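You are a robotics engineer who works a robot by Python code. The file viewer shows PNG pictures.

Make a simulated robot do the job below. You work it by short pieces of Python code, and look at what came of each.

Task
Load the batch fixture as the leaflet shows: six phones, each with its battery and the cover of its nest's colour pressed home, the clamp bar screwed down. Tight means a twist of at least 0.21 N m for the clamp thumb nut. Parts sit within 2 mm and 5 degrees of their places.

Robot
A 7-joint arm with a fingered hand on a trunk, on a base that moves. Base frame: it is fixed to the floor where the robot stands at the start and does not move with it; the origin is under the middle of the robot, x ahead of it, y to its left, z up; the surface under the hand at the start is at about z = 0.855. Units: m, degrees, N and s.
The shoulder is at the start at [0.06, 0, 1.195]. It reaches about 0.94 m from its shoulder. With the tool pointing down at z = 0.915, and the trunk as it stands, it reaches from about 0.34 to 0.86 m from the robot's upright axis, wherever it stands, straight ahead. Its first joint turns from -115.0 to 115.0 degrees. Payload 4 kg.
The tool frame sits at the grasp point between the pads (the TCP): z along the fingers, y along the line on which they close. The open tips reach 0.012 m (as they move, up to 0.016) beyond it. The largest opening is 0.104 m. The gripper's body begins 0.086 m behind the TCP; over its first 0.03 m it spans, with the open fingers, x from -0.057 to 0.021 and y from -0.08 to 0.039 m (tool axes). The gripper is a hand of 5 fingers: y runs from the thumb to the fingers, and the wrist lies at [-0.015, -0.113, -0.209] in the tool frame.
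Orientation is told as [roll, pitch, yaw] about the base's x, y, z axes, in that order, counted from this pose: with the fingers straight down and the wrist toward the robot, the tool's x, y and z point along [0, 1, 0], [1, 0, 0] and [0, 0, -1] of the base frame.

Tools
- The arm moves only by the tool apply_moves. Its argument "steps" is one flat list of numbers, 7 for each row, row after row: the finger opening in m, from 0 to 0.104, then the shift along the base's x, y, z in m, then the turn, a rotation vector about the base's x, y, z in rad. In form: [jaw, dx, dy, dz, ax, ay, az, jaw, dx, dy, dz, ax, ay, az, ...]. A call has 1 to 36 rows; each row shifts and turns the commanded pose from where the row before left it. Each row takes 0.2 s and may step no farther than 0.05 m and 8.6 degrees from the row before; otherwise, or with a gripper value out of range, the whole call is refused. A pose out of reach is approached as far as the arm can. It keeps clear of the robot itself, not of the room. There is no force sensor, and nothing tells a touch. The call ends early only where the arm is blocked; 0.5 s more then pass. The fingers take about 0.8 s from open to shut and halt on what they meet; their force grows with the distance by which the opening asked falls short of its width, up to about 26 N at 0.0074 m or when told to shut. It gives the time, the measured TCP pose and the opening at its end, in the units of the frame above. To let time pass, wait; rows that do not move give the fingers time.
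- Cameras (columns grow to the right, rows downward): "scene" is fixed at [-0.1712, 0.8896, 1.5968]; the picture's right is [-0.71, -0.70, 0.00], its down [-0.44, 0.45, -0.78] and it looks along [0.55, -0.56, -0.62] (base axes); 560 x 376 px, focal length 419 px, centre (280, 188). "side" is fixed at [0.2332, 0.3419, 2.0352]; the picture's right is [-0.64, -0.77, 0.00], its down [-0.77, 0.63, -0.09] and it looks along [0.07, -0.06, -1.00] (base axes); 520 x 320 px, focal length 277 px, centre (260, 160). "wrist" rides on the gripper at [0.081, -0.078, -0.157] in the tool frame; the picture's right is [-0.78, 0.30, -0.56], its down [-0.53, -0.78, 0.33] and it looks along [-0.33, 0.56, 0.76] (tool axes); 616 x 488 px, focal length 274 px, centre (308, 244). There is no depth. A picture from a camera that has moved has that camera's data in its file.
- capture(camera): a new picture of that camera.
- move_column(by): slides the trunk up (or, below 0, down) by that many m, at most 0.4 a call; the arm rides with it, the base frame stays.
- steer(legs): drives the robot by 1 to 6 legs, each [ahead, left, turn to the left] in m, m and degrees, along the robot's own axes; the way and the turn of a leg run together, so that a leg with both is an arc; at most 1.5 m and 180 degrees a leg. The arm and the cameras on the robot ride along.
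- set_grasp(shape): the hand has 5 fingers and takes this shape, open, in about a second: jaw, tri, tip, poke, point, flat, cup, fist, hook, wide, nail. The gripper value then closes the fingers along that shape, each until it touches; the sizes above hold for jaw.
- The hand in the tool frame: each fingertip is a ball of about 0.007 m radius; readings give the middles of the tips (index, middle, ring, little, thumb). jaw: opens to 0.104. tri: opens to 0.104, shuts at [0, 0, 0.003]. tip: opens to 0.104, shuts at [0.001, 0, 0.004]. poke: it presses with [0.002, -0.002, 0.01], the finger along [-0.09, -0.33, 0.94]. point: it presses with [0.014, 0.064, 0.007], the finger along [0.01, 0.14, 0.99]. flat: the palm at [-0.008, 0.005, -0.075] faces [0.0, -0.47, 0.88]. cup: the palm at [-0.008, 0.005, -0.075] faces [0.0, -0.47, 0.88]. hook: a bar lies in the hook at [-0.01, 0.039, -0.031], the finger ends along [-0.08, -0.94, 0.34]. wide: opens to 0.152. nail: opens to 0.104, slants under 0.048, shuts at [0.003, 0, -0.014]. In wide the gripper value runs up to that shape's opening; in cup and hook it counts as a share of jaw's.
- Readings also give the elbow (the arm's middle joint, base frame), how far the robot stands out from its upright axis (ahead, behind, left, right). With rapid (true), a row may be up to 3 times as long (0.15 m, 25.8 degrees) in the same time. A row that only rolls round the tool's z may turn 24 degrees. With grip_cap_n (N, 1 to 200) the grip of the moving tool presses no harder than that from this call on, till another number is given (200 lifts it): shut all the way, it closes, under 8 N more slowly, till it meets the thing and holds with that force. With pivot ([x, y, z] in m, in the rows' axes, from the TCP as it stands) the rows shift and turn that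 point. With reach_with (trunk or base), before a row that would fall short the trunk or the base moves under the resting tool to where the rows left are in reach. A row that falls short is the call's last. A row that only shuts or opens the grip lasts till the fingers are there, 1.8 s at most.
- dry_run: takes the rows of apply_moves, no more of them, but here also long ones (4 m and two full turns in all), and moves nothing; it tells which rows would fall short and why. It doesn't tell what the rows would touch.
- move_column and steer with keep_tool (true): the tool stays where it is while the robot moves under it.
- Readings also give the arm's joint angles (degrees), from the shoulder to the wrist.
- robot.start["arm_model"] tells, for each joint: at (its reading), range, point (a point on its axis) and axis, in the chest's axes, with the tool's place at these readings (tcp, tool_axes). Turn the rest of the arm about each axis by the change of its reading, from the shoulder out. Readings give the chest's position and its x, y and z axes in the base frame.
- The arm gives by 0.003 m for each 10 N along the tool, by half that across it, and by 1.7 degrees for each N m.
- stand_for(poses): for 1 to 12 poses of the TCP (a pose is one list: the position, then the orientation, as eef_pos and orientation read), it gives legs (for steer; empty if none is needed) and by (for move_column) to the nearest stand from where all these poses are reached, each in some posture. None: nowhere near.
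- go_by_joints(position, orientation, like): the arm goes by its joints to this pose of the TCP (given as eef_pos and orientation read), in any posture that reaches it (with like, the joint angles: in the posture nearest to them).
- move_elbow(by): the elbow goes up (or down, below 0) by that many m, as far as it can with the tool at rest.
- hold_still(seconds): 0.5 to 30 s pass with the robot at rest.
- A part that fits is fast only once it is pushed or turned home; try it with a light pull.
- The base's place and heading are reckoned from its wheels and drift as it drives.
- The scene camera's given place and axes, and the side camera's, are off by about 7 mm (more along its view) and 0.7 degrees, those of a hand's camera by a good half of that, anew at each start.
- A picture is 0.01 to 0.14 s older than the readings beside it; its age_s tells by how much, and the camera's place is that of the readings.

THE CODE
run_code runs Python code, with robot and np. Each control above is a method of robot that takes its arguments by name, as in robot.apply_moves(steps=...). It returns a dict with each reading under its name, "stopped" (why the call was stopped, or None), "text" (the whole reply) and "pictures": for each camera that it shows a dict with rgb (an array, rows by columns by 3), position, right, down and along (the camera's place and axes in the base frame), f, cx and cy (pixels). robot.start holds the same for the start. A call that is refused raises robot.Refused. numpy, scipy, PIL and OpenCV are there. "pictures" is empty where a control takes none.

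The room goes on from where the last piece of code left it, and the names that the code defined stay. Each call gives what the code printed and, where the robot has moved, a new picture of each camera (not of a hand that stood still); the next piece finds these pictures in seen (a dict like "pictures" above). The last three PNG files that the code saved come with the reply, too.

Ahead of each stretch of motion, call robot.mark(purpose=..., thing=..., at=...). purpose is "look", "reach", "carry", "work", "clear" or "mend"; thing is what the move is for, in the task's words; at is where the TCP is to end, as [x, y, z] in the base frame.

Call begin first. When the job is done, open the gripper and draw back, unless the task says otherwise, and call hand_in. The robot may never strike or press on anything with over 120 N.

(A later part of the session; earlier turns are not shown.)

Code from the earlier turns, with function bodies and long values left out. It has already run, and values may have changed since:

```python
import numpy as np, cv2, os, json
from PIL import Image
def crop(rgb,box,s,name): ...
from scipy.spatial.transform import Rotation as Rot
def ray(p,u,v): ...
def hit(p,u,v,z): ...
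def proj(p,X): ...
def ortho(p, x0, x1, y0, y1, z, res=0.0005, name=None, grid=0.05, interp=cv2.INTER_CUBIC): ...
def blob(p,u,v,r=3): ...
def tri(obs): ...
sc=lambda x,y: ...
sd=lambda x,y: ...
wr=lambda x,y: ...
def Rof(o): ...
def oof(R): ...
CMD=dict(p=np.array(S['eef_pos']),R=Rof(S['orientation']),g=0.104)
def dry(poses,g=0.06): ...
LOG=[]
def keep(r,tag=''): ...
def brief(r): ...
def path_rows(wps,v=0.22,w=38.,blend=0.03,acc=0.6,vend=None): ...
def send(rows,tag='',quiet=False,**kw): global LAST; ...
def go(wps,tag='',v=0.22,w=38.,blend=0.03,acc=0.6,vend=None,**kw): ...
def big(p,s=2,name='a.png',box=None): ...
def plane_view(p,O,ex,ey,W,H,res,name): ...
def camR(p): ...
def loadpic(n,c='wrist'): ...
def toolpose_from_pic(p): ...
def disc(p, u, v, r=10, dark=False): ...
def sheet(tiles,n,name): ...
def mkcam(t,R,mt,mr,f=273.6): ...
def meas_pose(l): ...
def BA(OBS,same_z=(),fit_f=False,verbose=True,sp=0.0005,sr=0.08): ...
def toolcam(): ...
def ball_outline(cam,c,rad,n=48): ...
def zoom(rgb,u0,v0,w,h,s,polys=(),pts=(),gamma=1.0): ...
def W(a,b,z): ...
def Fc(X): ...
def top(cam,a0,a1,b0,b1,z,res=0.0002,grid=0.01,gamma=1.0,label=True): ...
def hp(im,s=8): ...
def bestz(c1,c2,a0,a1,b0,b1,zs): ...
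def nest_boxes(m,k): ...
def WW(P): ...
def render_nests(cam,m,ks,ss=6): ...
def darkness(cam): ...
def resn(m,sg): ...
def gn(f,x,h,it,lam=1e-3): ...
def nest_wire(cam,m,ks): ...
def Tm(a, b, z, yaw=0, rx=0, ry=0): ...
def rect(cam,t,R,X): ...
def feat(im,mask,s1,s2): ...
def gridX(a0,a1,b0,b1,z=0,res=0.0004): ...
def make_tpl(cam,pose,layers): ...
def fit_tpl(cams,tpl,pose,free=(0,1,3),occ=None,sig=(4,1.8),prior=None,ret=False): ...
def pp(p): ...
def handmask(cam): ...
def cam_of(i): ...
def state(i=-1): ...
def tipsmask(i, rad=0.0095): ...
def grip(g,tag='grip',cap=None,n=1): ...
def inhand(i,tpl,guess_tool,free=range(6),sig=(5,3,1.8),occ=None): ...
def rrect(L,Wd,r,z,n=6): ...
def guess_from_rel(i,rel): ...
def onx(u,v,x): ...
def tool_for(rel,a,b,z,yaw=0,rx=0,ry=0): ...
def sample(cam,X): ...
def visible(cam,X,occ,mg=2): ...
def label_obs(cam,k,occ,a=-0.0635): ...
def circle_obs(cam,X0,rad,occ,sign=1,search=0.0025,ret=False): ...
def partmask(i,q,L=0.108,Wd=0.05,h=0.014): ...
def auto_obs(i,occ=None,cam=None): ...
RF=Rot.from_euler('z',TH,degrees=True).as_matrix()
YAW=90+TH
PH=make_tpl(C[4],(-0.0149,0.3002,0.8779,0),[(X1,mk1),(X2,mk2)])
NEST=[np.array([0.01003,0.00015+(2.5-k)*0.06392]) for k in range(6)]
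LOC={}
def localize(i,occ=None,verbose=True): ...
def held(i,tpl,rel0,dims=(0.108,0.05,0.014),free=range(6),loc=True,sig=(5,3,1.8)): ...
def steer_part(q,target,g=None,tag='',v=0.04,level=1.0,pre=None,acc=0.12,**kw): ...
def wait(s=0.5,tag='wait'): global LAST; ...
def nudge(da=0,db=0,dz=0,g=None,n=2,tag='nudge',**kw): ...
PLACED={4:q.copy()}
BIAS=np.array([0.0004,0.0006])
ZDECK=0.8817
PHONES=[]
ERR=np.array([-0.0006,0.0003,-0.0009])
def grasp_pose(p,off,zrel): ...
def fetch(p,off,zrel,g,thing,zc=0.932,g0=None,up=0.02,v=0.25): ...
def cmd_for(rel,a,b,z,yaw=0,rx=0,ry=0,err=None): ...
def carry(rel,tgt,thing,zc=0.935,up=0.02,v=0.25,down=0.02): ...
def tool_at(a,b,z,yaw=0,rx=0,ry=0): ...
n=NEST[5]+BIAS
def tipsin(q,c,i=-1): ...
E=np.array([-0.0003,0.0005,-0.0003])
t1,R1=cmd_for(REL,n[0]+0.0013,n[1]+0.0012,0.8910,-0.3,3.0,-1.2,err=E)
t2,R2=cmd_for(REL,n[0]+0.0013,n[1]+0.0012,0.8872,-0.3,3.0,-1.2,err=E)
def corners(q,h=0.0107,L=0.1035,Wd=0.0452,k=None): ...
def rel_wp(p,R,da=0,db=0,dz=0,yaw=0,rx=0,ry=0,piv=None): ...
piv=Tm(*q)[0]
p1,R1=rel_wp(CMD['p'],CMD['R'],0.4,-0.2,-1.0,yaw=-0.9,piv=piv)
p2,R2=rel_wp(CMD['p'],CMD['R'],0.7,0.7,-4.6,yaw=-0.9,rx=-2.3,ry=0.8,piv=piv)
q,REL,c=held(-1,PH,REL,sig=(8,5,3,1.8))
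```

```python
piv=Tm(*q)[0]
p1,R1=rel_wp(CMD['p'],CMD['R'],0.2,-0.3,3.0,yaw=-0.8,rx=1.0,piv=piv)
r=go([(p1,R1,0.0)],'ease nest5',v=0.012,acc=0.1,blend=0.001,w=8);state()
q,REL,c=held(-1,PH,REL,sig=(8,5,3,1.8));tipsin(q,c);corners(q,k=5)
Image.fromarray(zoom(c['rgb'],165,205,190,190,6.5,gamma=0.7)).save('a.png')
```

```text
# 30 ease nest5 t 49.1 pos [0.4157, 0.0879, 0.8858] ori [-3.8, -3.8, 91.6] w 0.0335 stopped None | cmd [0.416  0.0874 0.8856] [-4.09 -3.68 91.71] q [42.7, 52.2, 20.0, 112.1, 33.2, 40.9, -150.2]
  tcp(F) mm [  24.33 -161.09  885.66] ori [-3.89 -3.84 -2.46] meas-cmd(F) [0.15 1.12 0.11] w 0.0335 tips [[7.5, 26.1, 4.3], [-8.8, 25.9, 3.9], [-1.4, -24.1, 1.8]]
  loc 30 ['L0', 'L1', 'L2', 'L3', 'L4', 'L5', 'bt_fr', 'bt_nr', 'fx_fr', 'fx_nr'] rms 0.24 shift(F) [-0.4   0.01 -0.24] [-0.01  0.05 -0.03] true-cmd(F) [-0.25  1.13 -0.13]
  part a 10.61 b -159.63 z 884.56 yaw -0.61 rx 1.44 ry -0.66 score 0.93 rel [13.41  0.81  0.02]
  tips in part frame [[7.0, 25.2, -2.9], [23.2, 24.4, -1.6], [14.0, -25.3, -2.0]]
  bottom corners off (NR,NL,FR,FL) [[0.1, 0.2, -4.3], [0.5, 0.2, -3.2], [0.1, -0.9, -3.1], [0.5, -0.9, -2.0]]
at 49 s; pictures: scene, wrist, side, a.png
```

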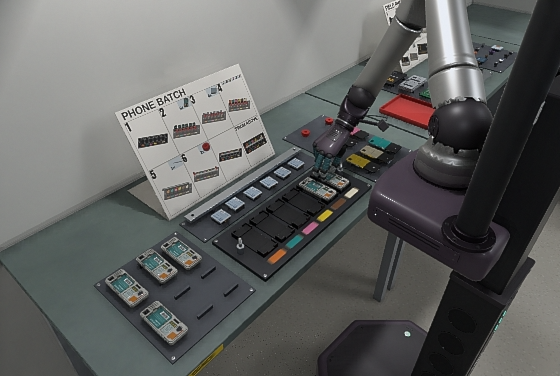

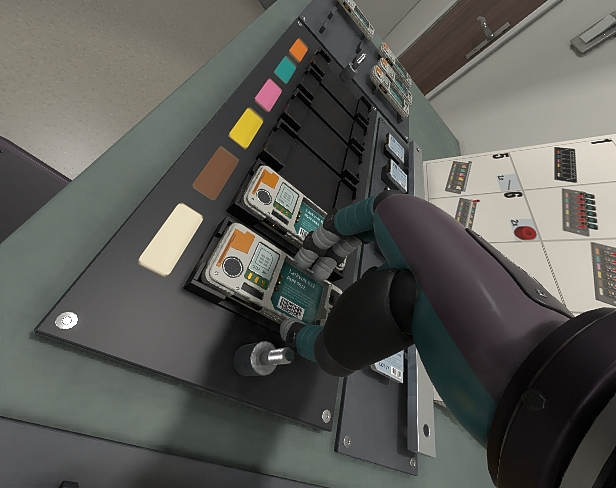

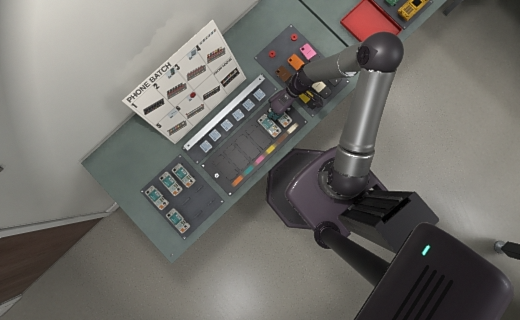

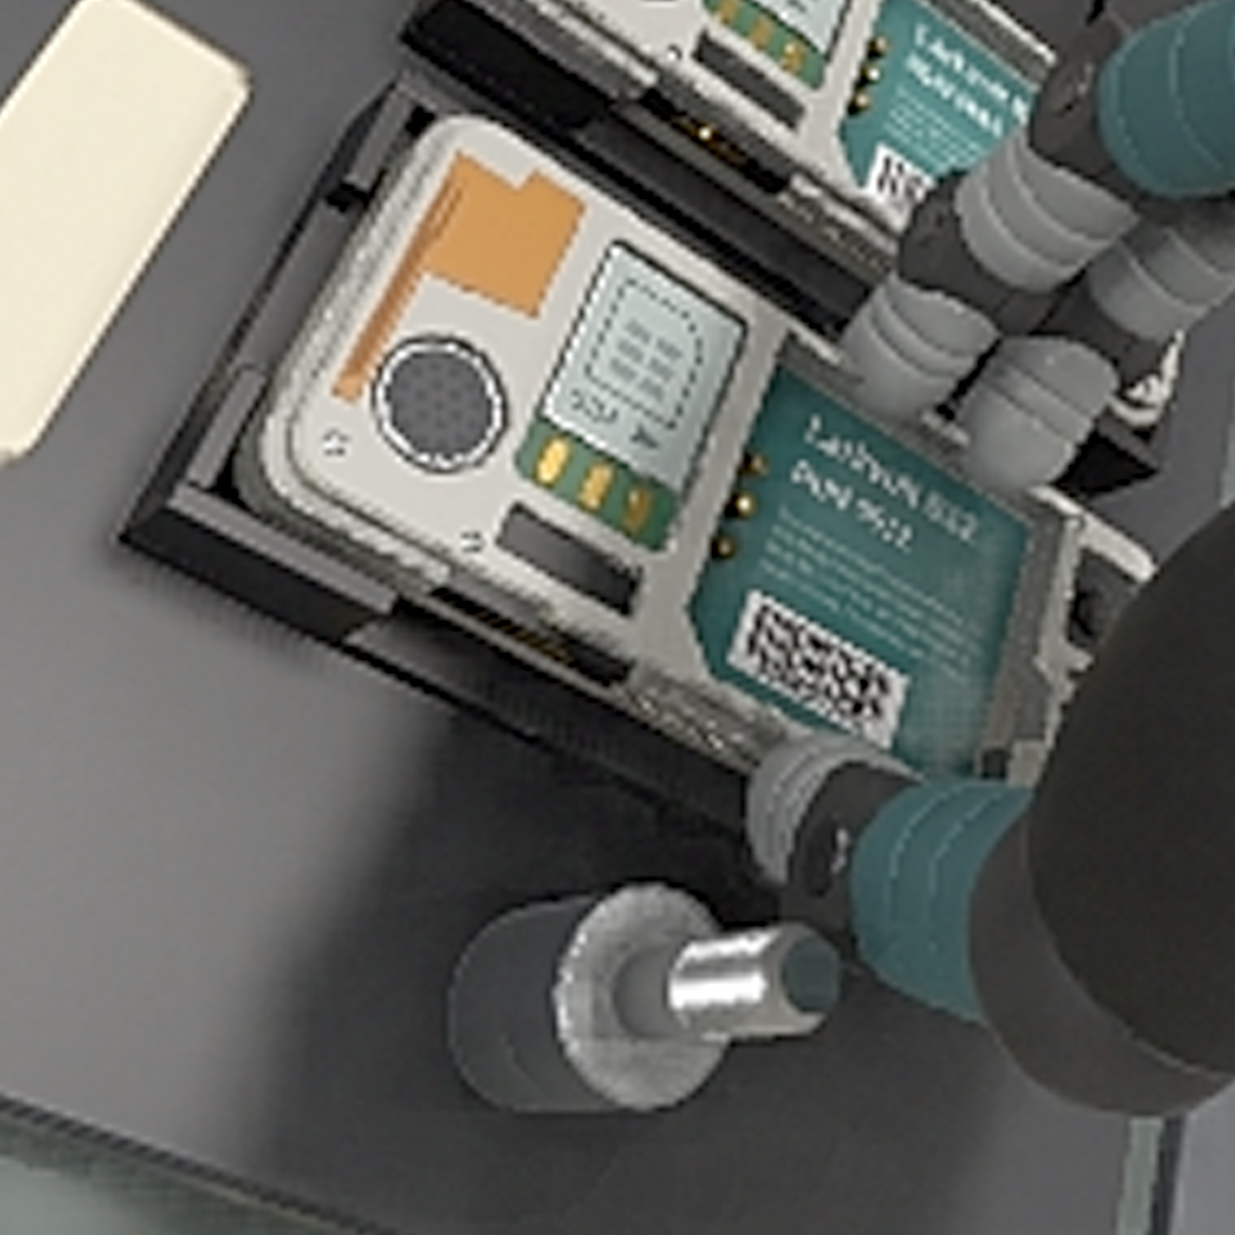

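```python
piv=Tm(*q)[0]
p1,R1=rel_wp(CMD['p'],CMD['R'],0.0,0.7,-2.2,yaw=0.6,rx=-1.3,ry=0.7,piv=piv)
r=go([(p1,R1,0.0)],'down nest5',v=0.012,acc=0.1,blend=0.001,w=8)
robot.mark(purpose='clear',thing='phone 2',at=list(CMD['p']+[0,0,0.04]))
r=grip(0.046,'release');q,_,c=held(-1,PH,REL);corners(q,k=5);PLACED[5]=q.copy()
Image.fromarray(zoom(c['rgb'],165,205,190,190,6.5,gamma=0.7)).save('a.png')
```

```text
# 31 down nest5 t 49.8 pos [0.4177, 0.0872, 0.883] ori [-3.4, -2.6, 92.2] w 0.0329 stopped None | cmd [0.416  0.0882 0.8832] [-3.44 -2.35 92.29] q [41.4, 52.1, 19.5, 112.0, 32.5, 40.4, -149.2]
# 32 release t 51.2 pos [0.4179, 0.0871, 0.8829] ori [-3.3, -2.6, 92.3] w 0.0457 stopped None | cmd [0.416  0.0882 0.8832] [-3.44 -2.35 92.29] q [41.3, 52.0, 19.4, 112.0, 32.4, 40.4, -149.1]
  tcp(F) mm [  25.05 -161.88  882.96] ori [-3.34 -2.53 -1.82] meas-cmd(F) [ 0.83 -0.54 -0.29] w 0.0457 tips [[8.8, 29.5, 3.5], [-8.4, 28.9, 3.4], [-0.7, -30.2, 3.1]]
  loc 32 ['L0', 'L1', 'L2', 'L3', 'L4', 'L5', 'bt_fr', 'bt_nr', 'fx_fr', 'fx_nr'] rms 0.25 shift(F) [-0.61  1.18  0.15] [ 0.04  0.05 -0.03] true-cmd(F) [ 0.22  0.64 -0.13]
  part a 10.34 b -159.33 z 881.96 yaw 0.41 rx 0.21 ry 0.10 score 0.94 rel [14.18  0.86  0.38]
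  bottom corners off (NR,NL,FR,FL) [[0.0, -0.6, -5.7], [-0.3, -0.6, -5.6], [0.0, 0.1, -5.9], [-0.3, 0.1, -5.7]]
at 51 s; pictures: scene, wrist, side, a.png
```

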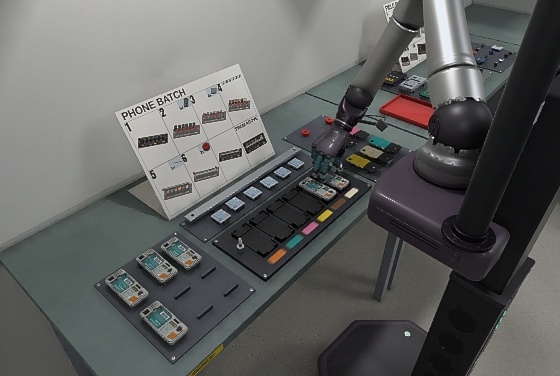

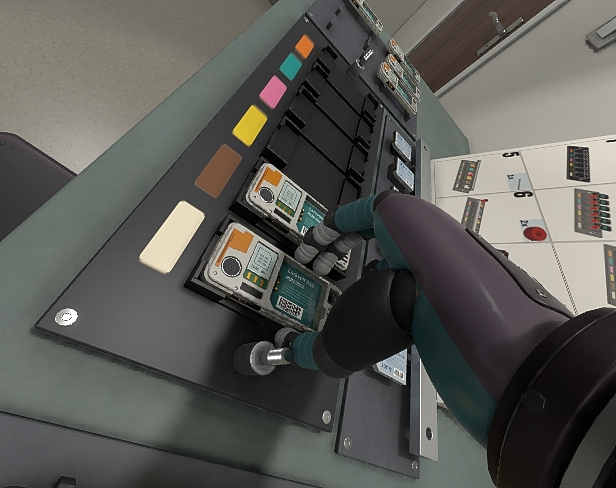

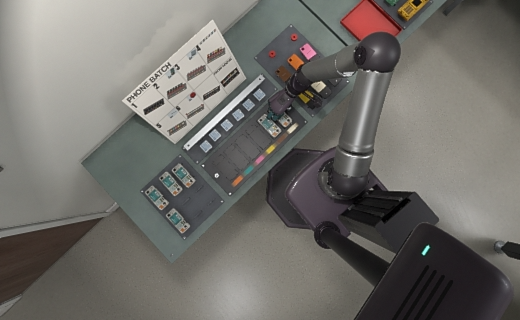

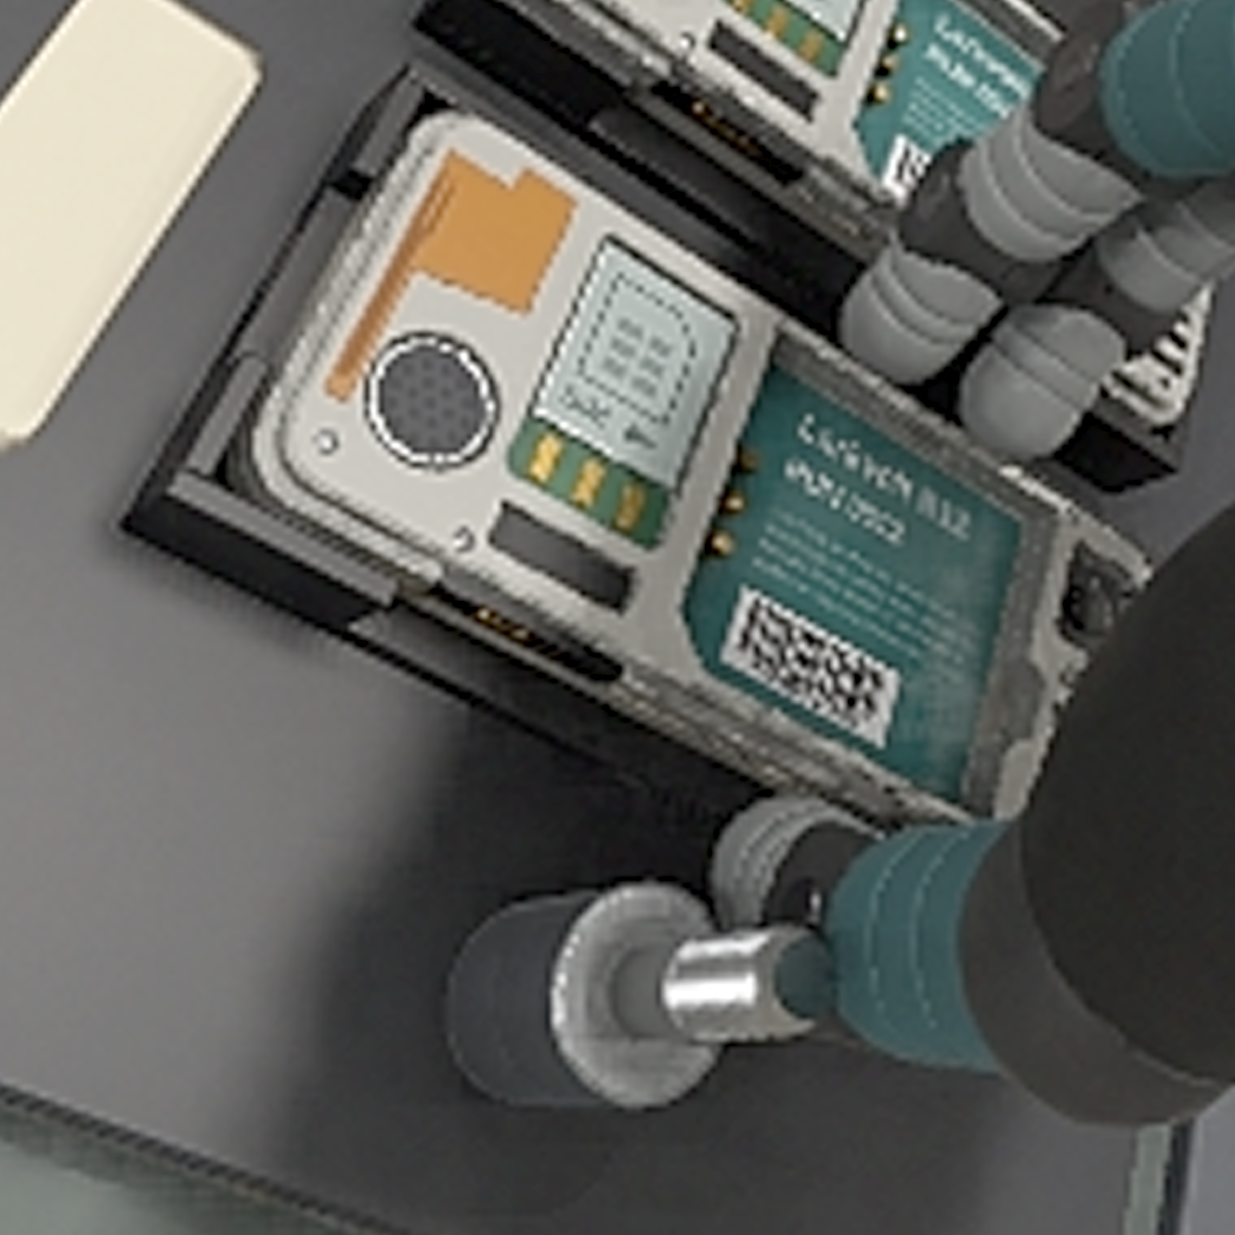

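```python
BIAS=np.array([0.0003,0.00045])
def fetch(p,off,zrel,g,thing,zc=0.932,g0=None,up=0.02,v=0.25,side=0.0005,away=(0,0)):
    t,R=Tm(*p);t=t+R@np.array([off,side,zrel])-RF@ERR;R=R@RF.T@Rof([0,0,YAW]);robot.mark(purpose='reach',thing=thing,at=list(t))
    c0=CMD['p'];u=(t-c0)*[1,1,0];u/=np.linalg.norm(u);g0=CMD['g'] if g0 is None else g0;aw=RF@np.r_[away,0]
    wps=[(c0+[0,0,up]+aw,CMD['R'],g0),(np.r_[(c0+aw+u*0.012)[:2],zc],CMD['R'],g),(np.r_[(t-u*0.012)[:2],zc],R,g),(t+[0,0,0.02],R,g),(t,R,g)]
    r=go(wps,'at '+thing,v=v,blend=0.02,acc=0.3,vend=0.2);state();return r
def look_part(tpl,guess,free=range(6),dims=(0.108,0.05,0.014)):
    c=localize(-1,partmask(-1,np.r_[guess,[0]*(6-len(guess))],*dims));q,s=fit_tpl(c,tpl,guess,free=free,occ=tipsmask(-1));t,R=Tm(*q);rel=(c['R'].T@(t-c['t']),c['R'].T@R)
    print('  part',pp(q),'score %.2f'%s,'rel',(rel[0]*1e3).round(2));tipsin(q,c);return q,rel,c
r=fetch(PHONES[2],0.0,-0.0035,0.054,'phone 3',away=(0.003,0))
q,REL,c=look_part(PH,PHONES[2])
assert abs(REL[0][1])<0.004 and -0.0055<REL[0][2]<-0.0015
r=grip(0.0,cap=16);q,REL,c=held(-1,PH,REL);tipsin(q,c)
Image.fromarray(zoom(c['rgb'],165,205,190,190,6.5,gamma=0.7)).save('a.png')
```

```text
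# 33 at phone 3 t 56.2 pos [0.3347, 0.6959, 0.8743] ori [0.1, -0.3, 93.9] w 0.0535 stopped None | cmd [0.3342 0.6959 0.8753] [ 0.    0.   94.04] q [-52.1, 63.5, 10.5, 77.2, 54.5, 16.7, -89.4]
  tcp(F) mm [-12.98 451.2  874.51] ori [ 0.07 -0.28 -0.12] meas-cmd(F) [ 1.23  0.62 -0.79] w 0.0535 tips [[9.3, 34.2, 4.2], [-8.0, 34.4, 3.5], [-0.5, -34.6, 2.7]]
  loc 33 ['ph_nl'] rms 0.03 shift(F) [-0.46 -0.38 -0.25] [-0.   -0.    0.01] true-cmd(F) [ 0.77  0.24 -1.04]
  part a -15.23 b 449.68 z 877.60 yaw -0.08 rx 0.39 ry -0.30 score 0.97 rel [ 1.79 -1.13 -3.34]
  tips in part frame [[-7.5, 35.3, -7.6], [9.8, 35.5, -7.0], [2.2, -33.5, -6.0]]
# 34 grip t 57.6 pos [0.3343, 0.6955, 0.8742] ori [0.0, -0.3, 93.9] w 0.0394 stopped None | cmd [0.3342 0.6959 0.8753] [ 0.    0.   94.04] q [-52.0, 63.5, 10.6, 77.4, 54.6, 16.6, -89.6]
  tcp(F) mm [-13.41 450.84 874.36] ori [ 0.01 -0.28 -0.12] meas-cmd(F) [ 0.8   0.26 -0.94] w 0.0394 tips [[9.0, 25.9, 3.1], [-8.5, 26.9, 4.0], [-0.9, -27.6, 3.4]]
  loc 34 ['ph_nl'] rms 0.03 shift(F) [-0.63 -0.36 -0.25] [-0.   -0.    0.01] true-cmd(F) [ 0.17 -0.09 -1.19]
  part a -15.33 b 450.18 z 877.93 yaw 0.18 rx -0.26 ry -0.77 score 0.97 rel [ 1.29 -0.28 -3.82]
  tips in part frame [[-7.7, 26.3, -6.6], [9.8, 27.2, -7.7], [2.0, -27.3, -7.5]]
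at 58 s; pictures: scene, wrist, side, a.png
```

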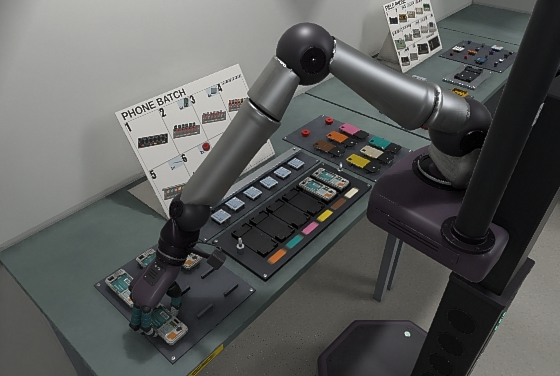

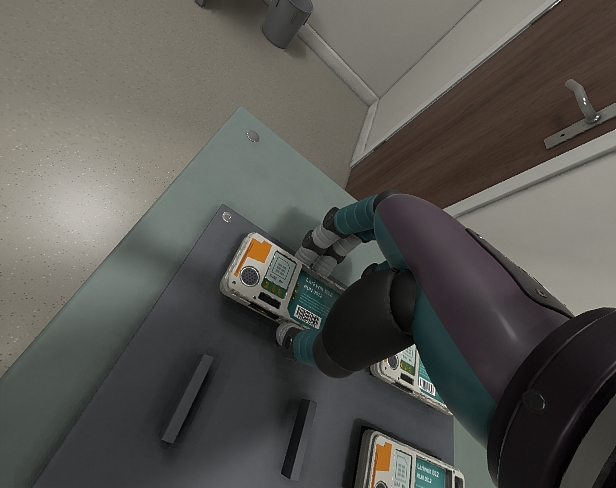

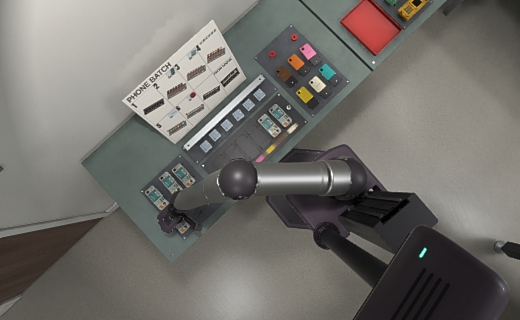

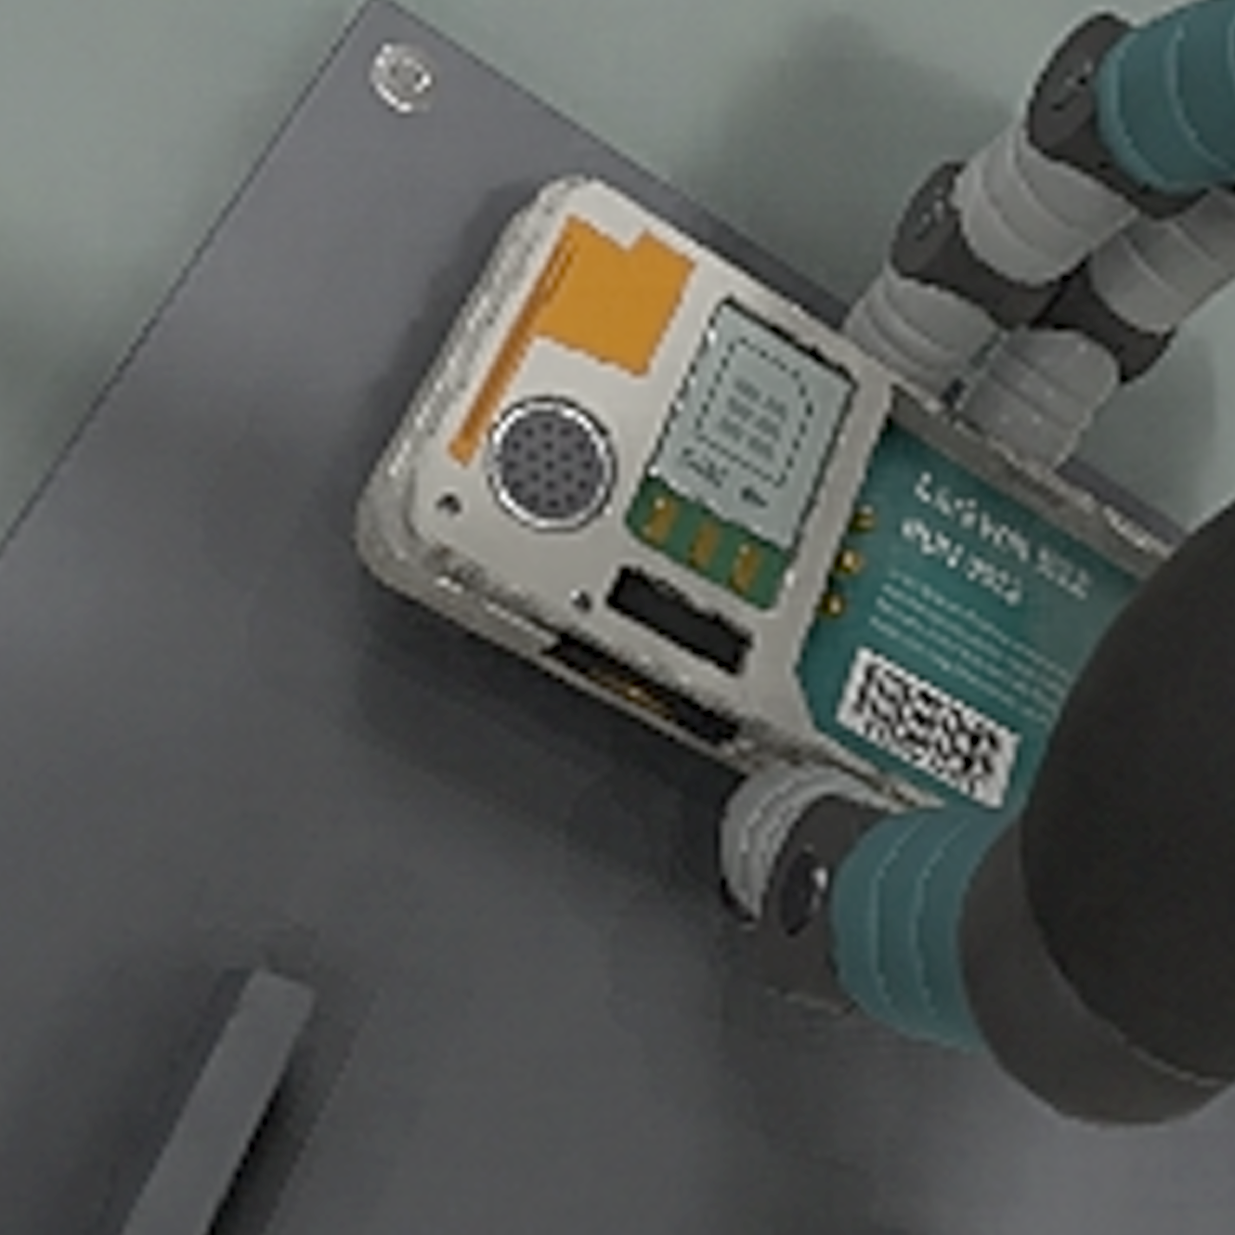

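```python
k=3;n=NEST[k]+BIAS
r=carry(REL,(n[0]+0.0013,n[1]+0.0013,0.8935,0.0,3.0,-1.2),'phone 3')
q,REL,c=held(-1,PH,REL,sig=(8,5,3,1.8));tipsin(q,c);corners(q,k=k)
Image.fromarray(zoom(c['rgb'],165,205,190,190,6.5,gamma=0.7)).save('a.png')
```

```text
# 35 over phone 3 t 62.1 pos [0.3949, 0.218, 0.8914] ori [-0.1, -3.4, 93.9] w 0.0381 stopped None | cmd [0.396  0.2186 0.8906] [-0.4  -3.54 93.85] q [27.4, 50.7, 24.9, 119.6, 44.0, 29.8, -145.0]
  tcp(F) mm [ 12.79 -30.62 890.78] ori [-0.21 -3.4  -0.28] meas-cmd(F) [-0.76 -0.78  0.17] w 0.0381 tips [[9.0, 25.9, 3.1], [-8.4, 26.0, 3.2], [1.2, -28.1, 2.8]]
  loc 35 ['L0', 'L1', 'L2', 'L3', 'L4', 'fx_fl', 'fx_nl'] rms 0.13 shift(F) [-0.3   1.39 -0.39] [ 0.02 -0.01 -0.04] true-cmd(F) [-1.07  0.62 -0.23]
  part a 10.71 b -30.17 z 894.34 yaw -0.77 rx 2.96 ry -2.70 score 0.95 rel [ 1.76 -0.71 -4.01]
  tips in part frame [[-7.7, 26.6, -6.6], [9.7, 26.8, -7.4], [0.4, -27.3, -7.1]]
  bottom corners off (NR,NL,FR,FL) [[0.7, 2.5, 3.1], [1.2, 2.4, 5.4], [0.6, 1.1, 7.9], [1.1, 1.0, 10.3]]
at 62 s; pictures: scene, wrist, side, a.png
```

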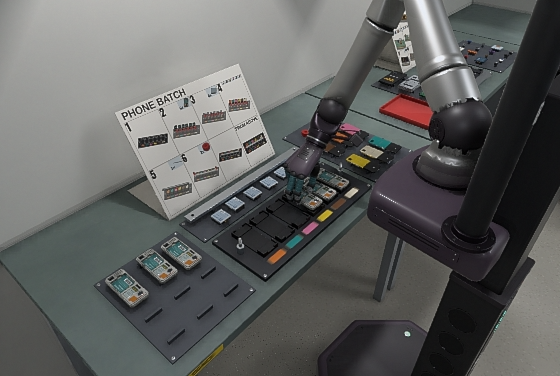

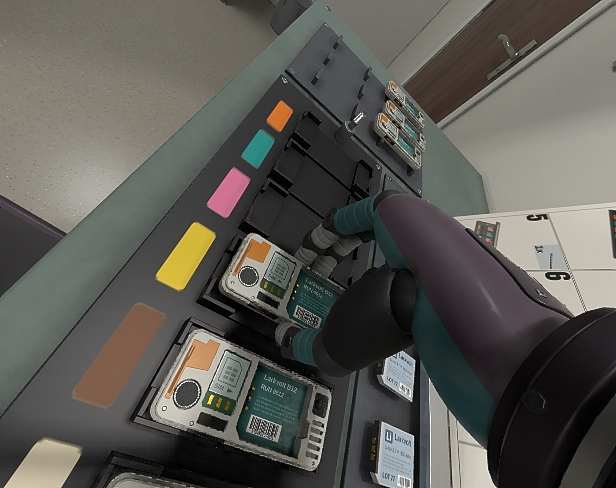

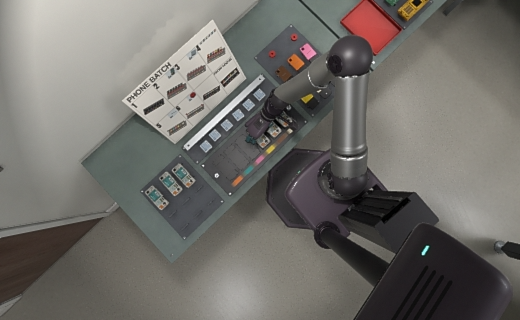

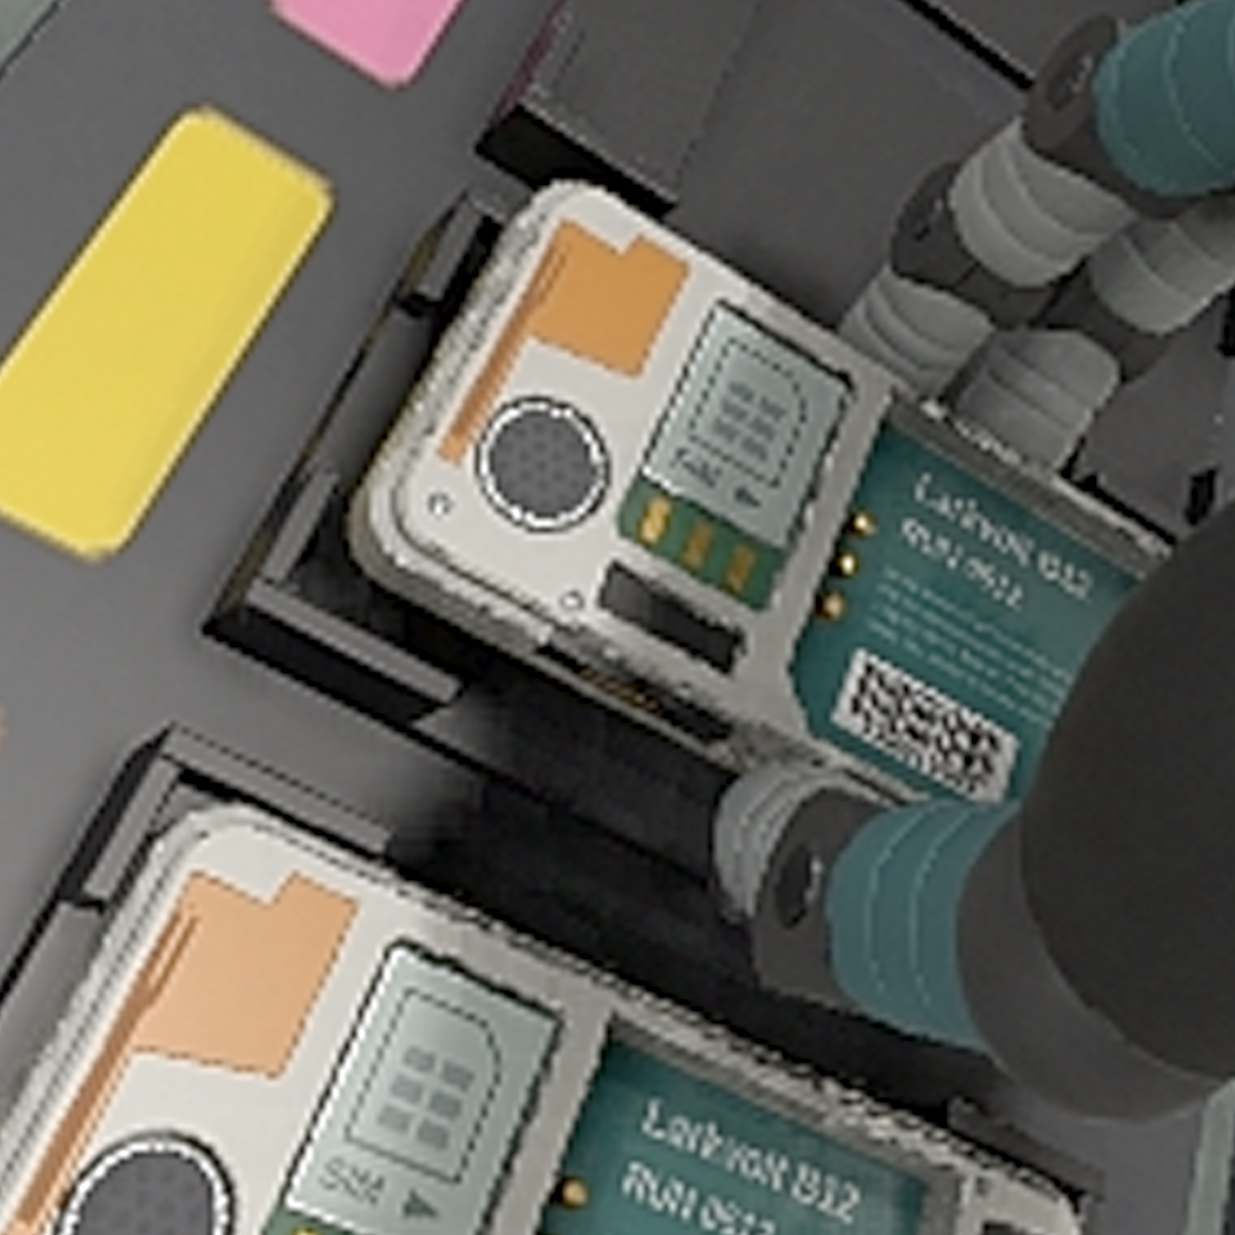

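```python
def err_now(i=-1,wt=0.5):
    i=i%len(LOG);return wt*((LOC[i]['t']-LOG[i]['cmd_p'])@RF)+(1-wt)*ERR
def part_path(rel,pts,tag,E,v=0.014,g=None,w=9,**kw):
    g=CMD['g'] if g is None else g
    r=go([(*cmd_for(rel,*p_,err=E),g) for p_ in pts],tag,v=v,acc=0.1,blend=0.0008,w=w,**kw);state();return r
def insert_phone(k,rel):
    n=NEST[k]+BIAS;E=err_now();mm=1e-3
    pts=[(n[0]+1.3*mm,n[1]+1.0*mm,0.8873,0,3,-1.2),(n[0]-1.6*mm,n[1]+0.7*mm,0.8866,0,3,-1.2),(n[0]-1.2*mm,n[1]-2.2*mm,0.8861,-0.2,3,-1.0),(n[0]-0.6*mm,n[1]-1.6*mm,0.8842,-0.2,1.5,-0.4)]
    part_path(rel,pts,'insert nest%d'%k,E)
    q,rel,c=held(-1,PH,rel,sig=(8,5,3,1.8));corners(q,k=k);return q,rel,c
q,REL,c=insert_phone(3,REL)
```

```text
# 36 insert nest3 t 64.1 pos [0.394, 0.2158, 0.8819] ori [2.2, -2.0, 94.3] w 0.0381 stopped None | cmd [0.3948 0.2158 0.8807] [ 2.09 -1.98 94.18] q [24.3, 51.6, 22.4, 117.7, 42.0, 31.0, -141.5]
  tcp(F) mm [ 11.95 -32.47 881.52] ori [ 2.14 -1.98  0.21] meas-cmd(F) [-0.23  0.09  0.81] w 0.0381 tips [[7.8, 27.4, 3.9], [-7.5, 27.1, 3.9], [1.2, -28.1, 2.8]]
  loc 36 ['L0', 'L1', 'L2', 'L3', 'L4', 'fx_fl', 'fx_nl'] rms 0.10 shift(F) [-0.29  1.02 -0.58] [ 0.02 -0.03 -0.05] true-cmd(F) [-0.52  1.1   0.22]
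  part a 10.19 b -32.18 z 884.93 yaw 0.06 rx 1.47 ry -0.09 score 0.95 rel [ 1.61 -0.57 -3.96]
  bottom corners off (NR,NL,FR,FL) [[-0.1, -0.6, -3.4], [-0.1, -0.6, -2.3], [-0.1, -0.5, -3.3], [-0.1, -0.5, -2.1]]
at 64 s; pictures: scene, wrist, side
```

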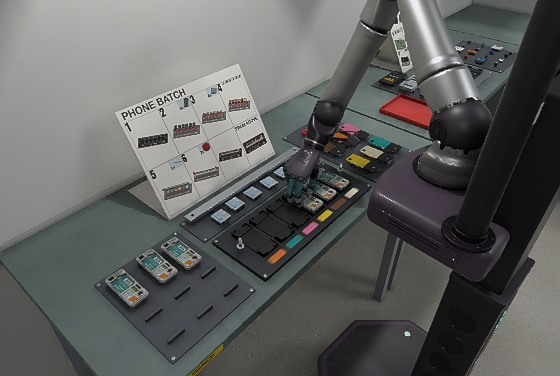

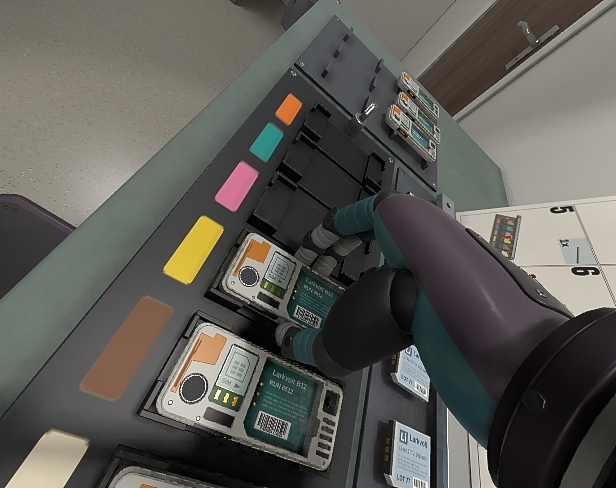

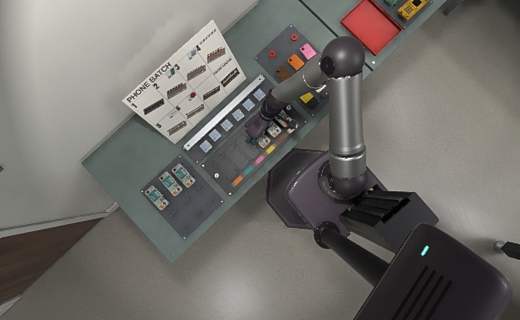

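```python
def seat_release(k,rel,thing,g=0.047):
    n=NEST[k]+BIAS;E=ERR+[0,0.0003,0.0004]
    t,R=cmd_for(rel,n[0],n[1]-0.0002,ZDECK+0.0001,0,0,0,err=E)
    rows=path_rows([(t,R,CMD['g'])],v=0.014,w=9,acc=0.1)
    send(rows,'seat',quiet=True)
    robot.mark(purpose='clear',thing=thing,at=list(t+[0,0,0.03]))
    r=grip(g,'release');q,_,c=held(-1,PH,rel);corners(q,k=k);PLACED[k]=q.copy()
    assert q[2]<0.8826 and abs(q[4])<1 and abs(q[5])<1,'not seated'
seat_release(3,REL,'phone 3')
r=fetch(PHONES[5],-0.002,-0.0035,0.054,'phone 6')
q,REL,c=look_part(PH,PHONES[5])
assert abs(REL[0][1])<0.004 and -0.0058<REL[0][2]<-0.0015
r=grip(0.0);q,REL,c=held(-1,PH,REL);tipsin(q,c)
```

```text
# 38 release t 66.0 pos [0.3941, 0.2169, 0.8784] ori [2.3, -0.7, 94.2] w 0.0478 stopped None | cmd [0.395  0.2168 0.8783] [ 2.2  -0.53 94.18] q [23.0, 51.4, 21.9, 117.7, 41.8, 30.0, -140.4]
  tcp(F) mm [ 12.05 -31.15 878.9 ] ori [ 2.26 -0.72  0.13] meas-cmd(F) [-0.33  0.4   0.62] w 0.0478 tips [[8.5, 31.2, 4.1], [-8.1, 31.0, 4.1], [-0.1, -32.3, 3.3]]
  loc 38 ['L0', 'L1', 'L2', 'L3', 'L4', 'fx_fl', 'fx_nl', 'ph_nr'] rms 0.12 shift(F) [-0.14  0.51 -0.24] [ 0.02  0.01 -0.  ] true-cmd(F) [-0.48  0.91  0.38]
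  part a 10.53 b -31.41 z 881.64 yaw 0.58 rx 0.11 ry 0.07 score 0.95 rel [ 1.5  -0.73 -2.93]
  bottom corners off (NR,NL,FR,FL) [[0.4, -0.6, -6.0], [-0.0, -0.6, -5.9], [0.4, 0.5, -6.2], [-0.0, 0.5, -6.1]]
# 39 at phone 6 t 70.7 pos [0.4615, 0.7052, 0.8759] ori [0.1, 0.2, 94.0] w 0.0528 stopped None | cmd [0.4623 0.7049 0.8753] [ 0.    0.   94.12] q [-46.3, 73.9, 6.5, 52.3, 38.2, 33.5, -75.8]
  tcp(F) mm [113.33 451.15 875.15] ori [ 0.08  0.25 -0.12] meas-cmd(F) [-0.87  0.65 -0.15] w 0.0528 tips [[9.6, 33.7, 4.2], [-8.0, 34.3, 4.3], [-0.6, -35.6, 3.0]]
  loc 39 ['ph_nl'] rms 0.01 shift(F) [ 0.4  -0.12 -0.33] [-0.   -0.01  0.  ] true-cmd(F) [-0.47  0.53 -0.48]
  part a 114.66 b 449.66 z 877.64 yaw -0.08 rx 0.21 ry -0.32 score 0.96 rel [-0.93 -1.38 -2.81]
  tips in part frame [[-10.6, 35.0, -7.2], [7.0, 35.6, -7.5], [-0.4, -34.3, -5.5]]
# 40 grip t 72.1 pos [0.4622, 0.7053, 0.8768] ori [0.1, 0.3, 93.9] w 0.0388 stopped None | cmd [0.4623 0.7049 0.8753] [ 0.    0.   94.12] q [-46.4, 73.8, 6.4, 52.2, 38.1, 33.7, -75.6]
  tcp(F) mm [114.39 451.61 876.23] ori [ 0.09  0.31 -0.17] meas-cmd(F) [0.19 1.11 0.93] w 0.0388 tips [[8.9, 25.4, 4.0], [-8.2, 27.0, 3.3], [0.0, -26.4, 2.8]]
  loc 40 ['ph_nl'] rms 0.02 shift(F) [-0.31 -0.55 -0.08] [-0.   -0.    0.02] true-cmd(F) [-0.12  0.56  0.85]
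  part a 114.85 b 450.61 z 878.24 yaw 0.51 rx 2.07 ry -0.29 score 0.96 rel [-0.77 -0.45 -2.09]
  tips in part frame [[-9.4, 25.7, -7.1], [7.7, 27.1, -6.6], [-1.1, -26.1, -3.8]]
at 72 s; pictures: scene, wrist, side
```

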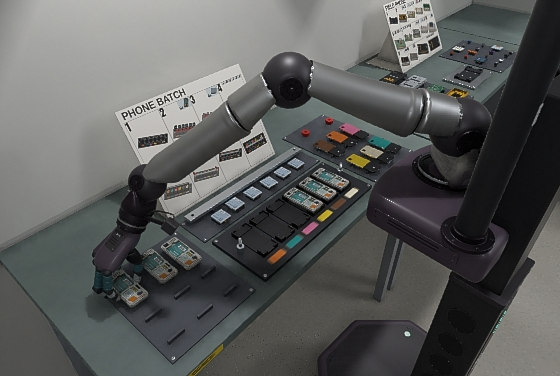

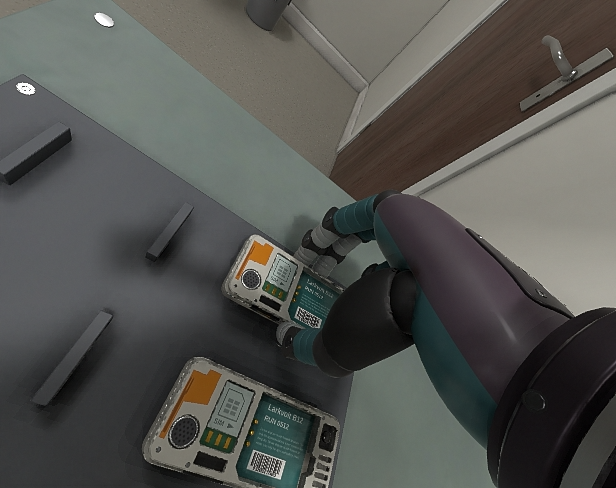

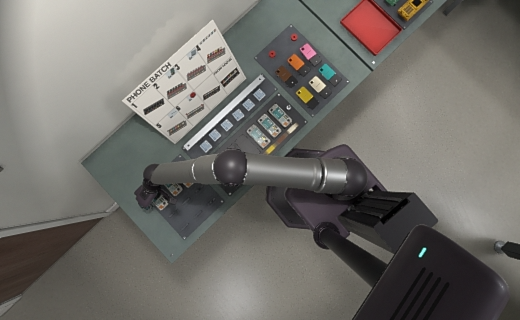

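```python
robot.mark(purpose='reach',thing='phone 6',at=list(CMD['p']-[0,0,0.0025]))
send([[0.048,0,0,0,0,0,0],[0.048,0,0,-0.0013,0,0,0],[0.048,0,0,-0.0012,0,0,0],[0.048,0,0,0,0,0,0],[0.0,0,0,0,0,0,0]],'regrip');state()
q,REL,c=held(-1,PH,REL);tipsin(q,c)
```

```text
# 41 regrip t 75.1 pos [0.4608, 0.7048, 0.8726] ori [0.1, 0.2, 94.0] w 0.038 stopped None | cmd [0.4623 0.7049 0.8728] [ 0.    0.   94.12] q [-46.3, 74.1, 6.6, 52.2, 38.2, 33.4, -75.9]
  tcp(F) mm [113.86 451.6  872.58] ori [ 0.08  0.19 -0.1 ] meas-cmd(F) [-0.34  1.11 -0.22] w 0.038 tips [[8.9, 25.4, 4.0], [-8.7, 27.3, 3.7], [0.2, -27.9, 3.4]]
  loc 41 ['ph_nl'] rms 0.02 shift(F) [-0.32 -0.59 -0.09] [-0.   -0.    0.02] true-cmd(F) [-0.66  0.51 -0.31]
  part a 114.84 b 450.35 z 877.56 yaw 0.60 rx 0.29 ry -0.04 score 0.97 rel [-1.29 -0.68 -5.08]
  tips in part frame [[-9.9, 26.1, -9.3], [7.7, 27.8, -9.0], [-1.8, -27.3, -8.2]]
at 75 s; pictures: scene, wrist, side
```

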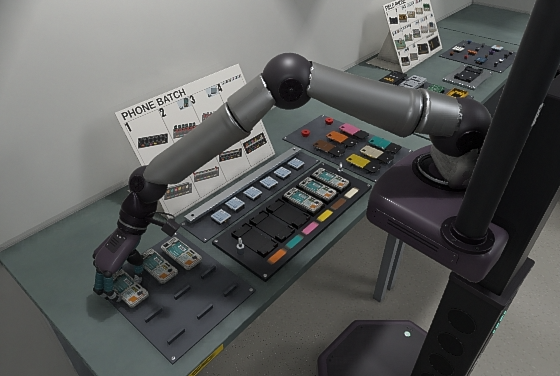

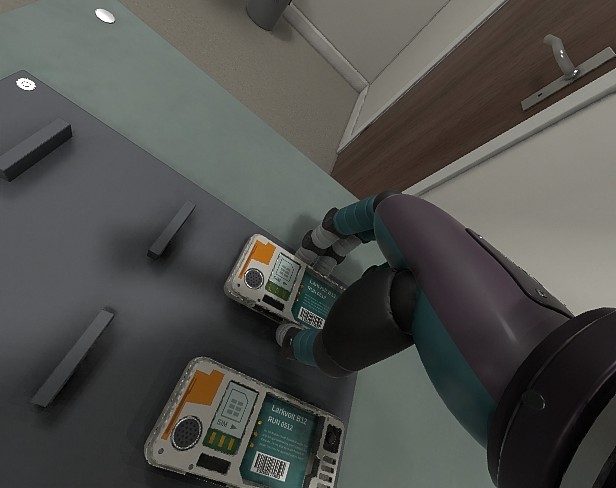

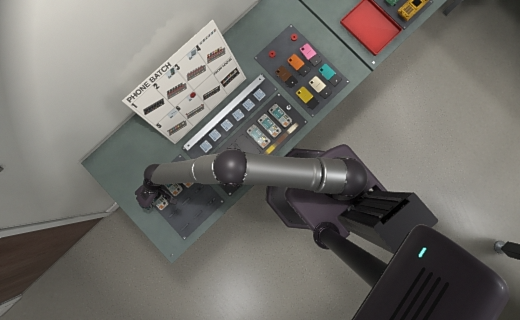

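```python
k=2;n=NEST[k]+BIAS
r=carry(REL,(n[0]+0.0013,n[1]+0.0013,0.8935,0.0,3.0,-1.2),'phone 6')
q,REL,c=held(-1,PH,REL,sig=(8,5,3,1.8));tipsin(q,c);corners(q,k=k)
assert abs(q[5])<6 and abs(q[4]-3)<4 and abs(q[3])<4 and abs(q[2]-0.8935)<0.003
q,REL,c=insert_phone(k,REL);tipsin(q,c)
```

```text
# 42 over phone 6 t 79.8 pos [0.3882, 0.2824, 0.8897] ori [-0.7, -2.6, 93.6] w 0.0377 stopped None | cmd [0.3889 0.2826 0.8893] [-1.05 -2.53 93.44] q [23.2, 53.2, 33.1, 121.2, 46.0, 19.0, -139.7]
  tcp(F) mm [ 10.74  34.36 890.18] ori [-0.79 -2.54 -0.53] meas-cmd(F) [-0.31 -0.12  0.85] w 0.0377 tips [[8.9, 25.4, 4.0], [-8.7, 27.3, 3.7], [0.2, -27.9, 3.4]]
  loc 42 ['L0', 'L1', 'L2', 'L3', 'fx_nl', 'ph_nr'] rms 0.11 shift(F) [-0.04  0.76  0.35] [-0.04 -0.   -0.01] true-cmd(F) [-0.35  0.64  1.2 ]
  part a 11.81 b 34.01 z 896.01 yaw -0.04 rx 2.70 ry -2.19 score 0.95 rel [-1.2  -0.86 -5.5 ]
  tips in part frame [[-10.1, 26.3, -9.4], [7.6, 28.0, -9.5], [-1.9, -27.1, -8.8]]
  bottom corners off (NR,NL,FR,FL) [[2.0, 2.0, 5.3], [1.9, 2.0, 7.4], [1.9, 1.9, 9.2], [1.8, 1.9, 11.4]]
# 43 insert nest2 t 81.7 pos [0.3876, 0.2796, 0.8799] ori [1.0, -1.4, 93.4] w 0.0376 stopped None | cmd [0.387  0.2795 0.8786] [ 0.99 -1.28 93.28] q [20.4, 54.1, 30.0, 119.8, 46.1, 20.0, -138.8]
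  tcp(F) mm [  8.54  31.86 878.93] ori [ 1.02 -1.34 -0.66] meas-cmd(F) [-0.37  0.37  0.34] w 0.0376 tips [[8.9, 25.4, 4.0], [-8.7, 27.3, 3.7], [0.2, -27.9, 3.4]]
  loc 43 ['L0', 'L1', 'L2', 'L3', 'fx_nl', 'ph_nr'] rms 0.10 shift(F) [-0.12  0.26 -0.17] [-0.04 -0.01 -0.  ] true-cmd(F) [-0.49  0.63  0.17]
  part a 9.79 b 31.54 z 884.21 yaw 0.13 rx 1.00 ry 0.17 score 0.96 rel [-1.27 -0.44 -5.48]
  bottom corners off (NR,NL,FR,FL) [[-0.5, -0.9, -3.7], [-0.6, -1.0, -2.9], [-0.5, -0.7, -4.0], [-0.6, -0.7, -3.3]]
  tips in part frame [[-10.0, 26.0, -9.2], [7.7, 27.7, -9.1], [-2.0, -27.4, -9.0]]
at 82 s; pictures: scene, wrist, side
```

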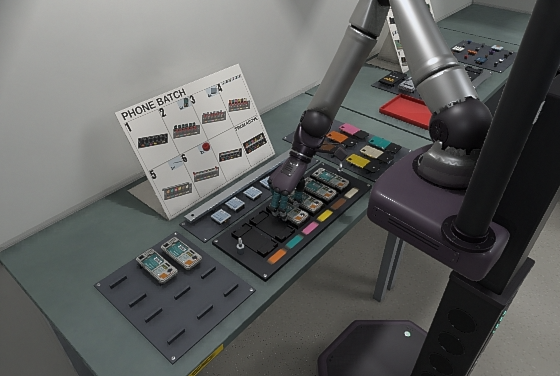

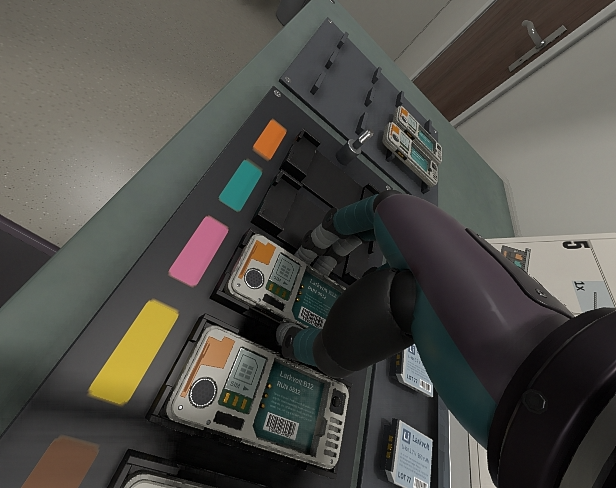

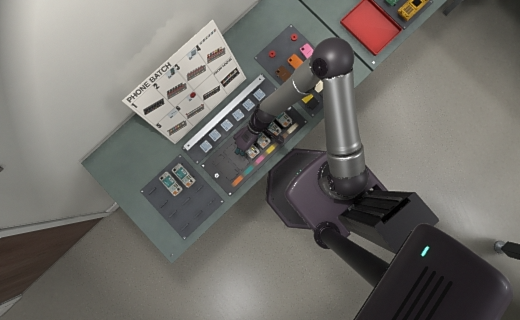

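```python
def seat_release(k,rel,thing,g=0.047):
    n=NEST[k]+BIAS;E=ERR+[0,0.0003,0.0007];z=max(ZDECK+0.0001,0.8671+0.0068+0.0038-rel[0][2])
    t,R=cmd_for(rel,n[0],n[1]-0.0002,z,0,0,0,err=E)
    send(path_rows([(t,R,CMD['g'])],v=0.014,w=9,acc=0.1),'seat',quiet=True)
    robot.mark(purpose='clear',thing=thing,at=list(t+[0,0,0.03]))
    r=grip(g,'release');q,_,c=held(-1,PH,rel);corners(q,k=k);PLACED[k]=q.copy()
    assert q[2]<0.8826 and abs(q[4])<1 and abs(q[5])<1,'not seated'
seat_release(2,REL,'phone 6')
for i in (39,41):
    q5,s=fit_tpl(LOC[i],PH,PHONES[4],free=(0,1,2,3),occ=tipsmask(i));print(i,pp(q5),s)
for i in (18,20):
    q5,s=fit_tpl(LOC[i],PH,PHONES[3],free=(0,1,2,3),occ=tipsmask(i));print(i,pp(q5),s)
Image.fromarray(top(LOC[43],0.0,0.2,0.26,0.50,0.867,0.0002,0.02,0.6)).save('b.png')
```

```text
# 45 release t 83.7 pos [0.3869, 0.2809, 0.8782] ori [1.1, -0.4, 93.3] w 0.0476 stopped None | cmd [0.3876 0.2803 0.8779] [ 0.83 -0.32 93.28] q [19.0, 53.8, 29.4, 119.5, 46.0, 19.6, -137.7]
  tcp(F) mm [  9.53  32.88 877.4 ] ori [ 1.06 -0.35 -0.69] meas-cmd(F) [-0.05  0.64 -0.52] w 0.0476 tips [[8.4, 30.6, 4.2], [-7.1, 30.6, 3.8], [-0.8, -31.6, 2.6]]
  loc 45 ['L0', 'L1', 'L2', 'L3', 'fx_nl', 'ph_nr'] rms 0.12 shift(F) [0.17 0.05 0.5 ] [0.   0.   0.03] true-cmd(F) [ 0.12  0.69 -0.02]
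  part a 10.74 b 32.39 z 882.50 yaw 0.64 rx 0.10 ry 0.36 score 0.96 rel [-0.96 -0.5  -4.62]
  bottom corners off (NR,NL,FR,FL) [[0.6, -0.7, -4.9], [0.1, -0.7, -4.8], [0.6, 0.4, -5.6], [0.1, 0.4, -5.5]]
39 a 117.35 b 369.14 z 878.14 yaw -0.86 rx 0.00 ry 0.00 0.93354756
41 a 117.47 b 369.30 z 877.94 yaw -0.82 rx 0.00 ry 0.00 0.9369973
18 a 106.92 b 308.09 z 877.42 yaw 0.04 rx 0.00 ry 0.00 0.9055659
20 a 106.94 b 308.16 z 877.74 yaw 0.02 rx 0.00 ry 0.00 0.9020702
at 84 s; pictures: scene, wrist, side, b.png
```

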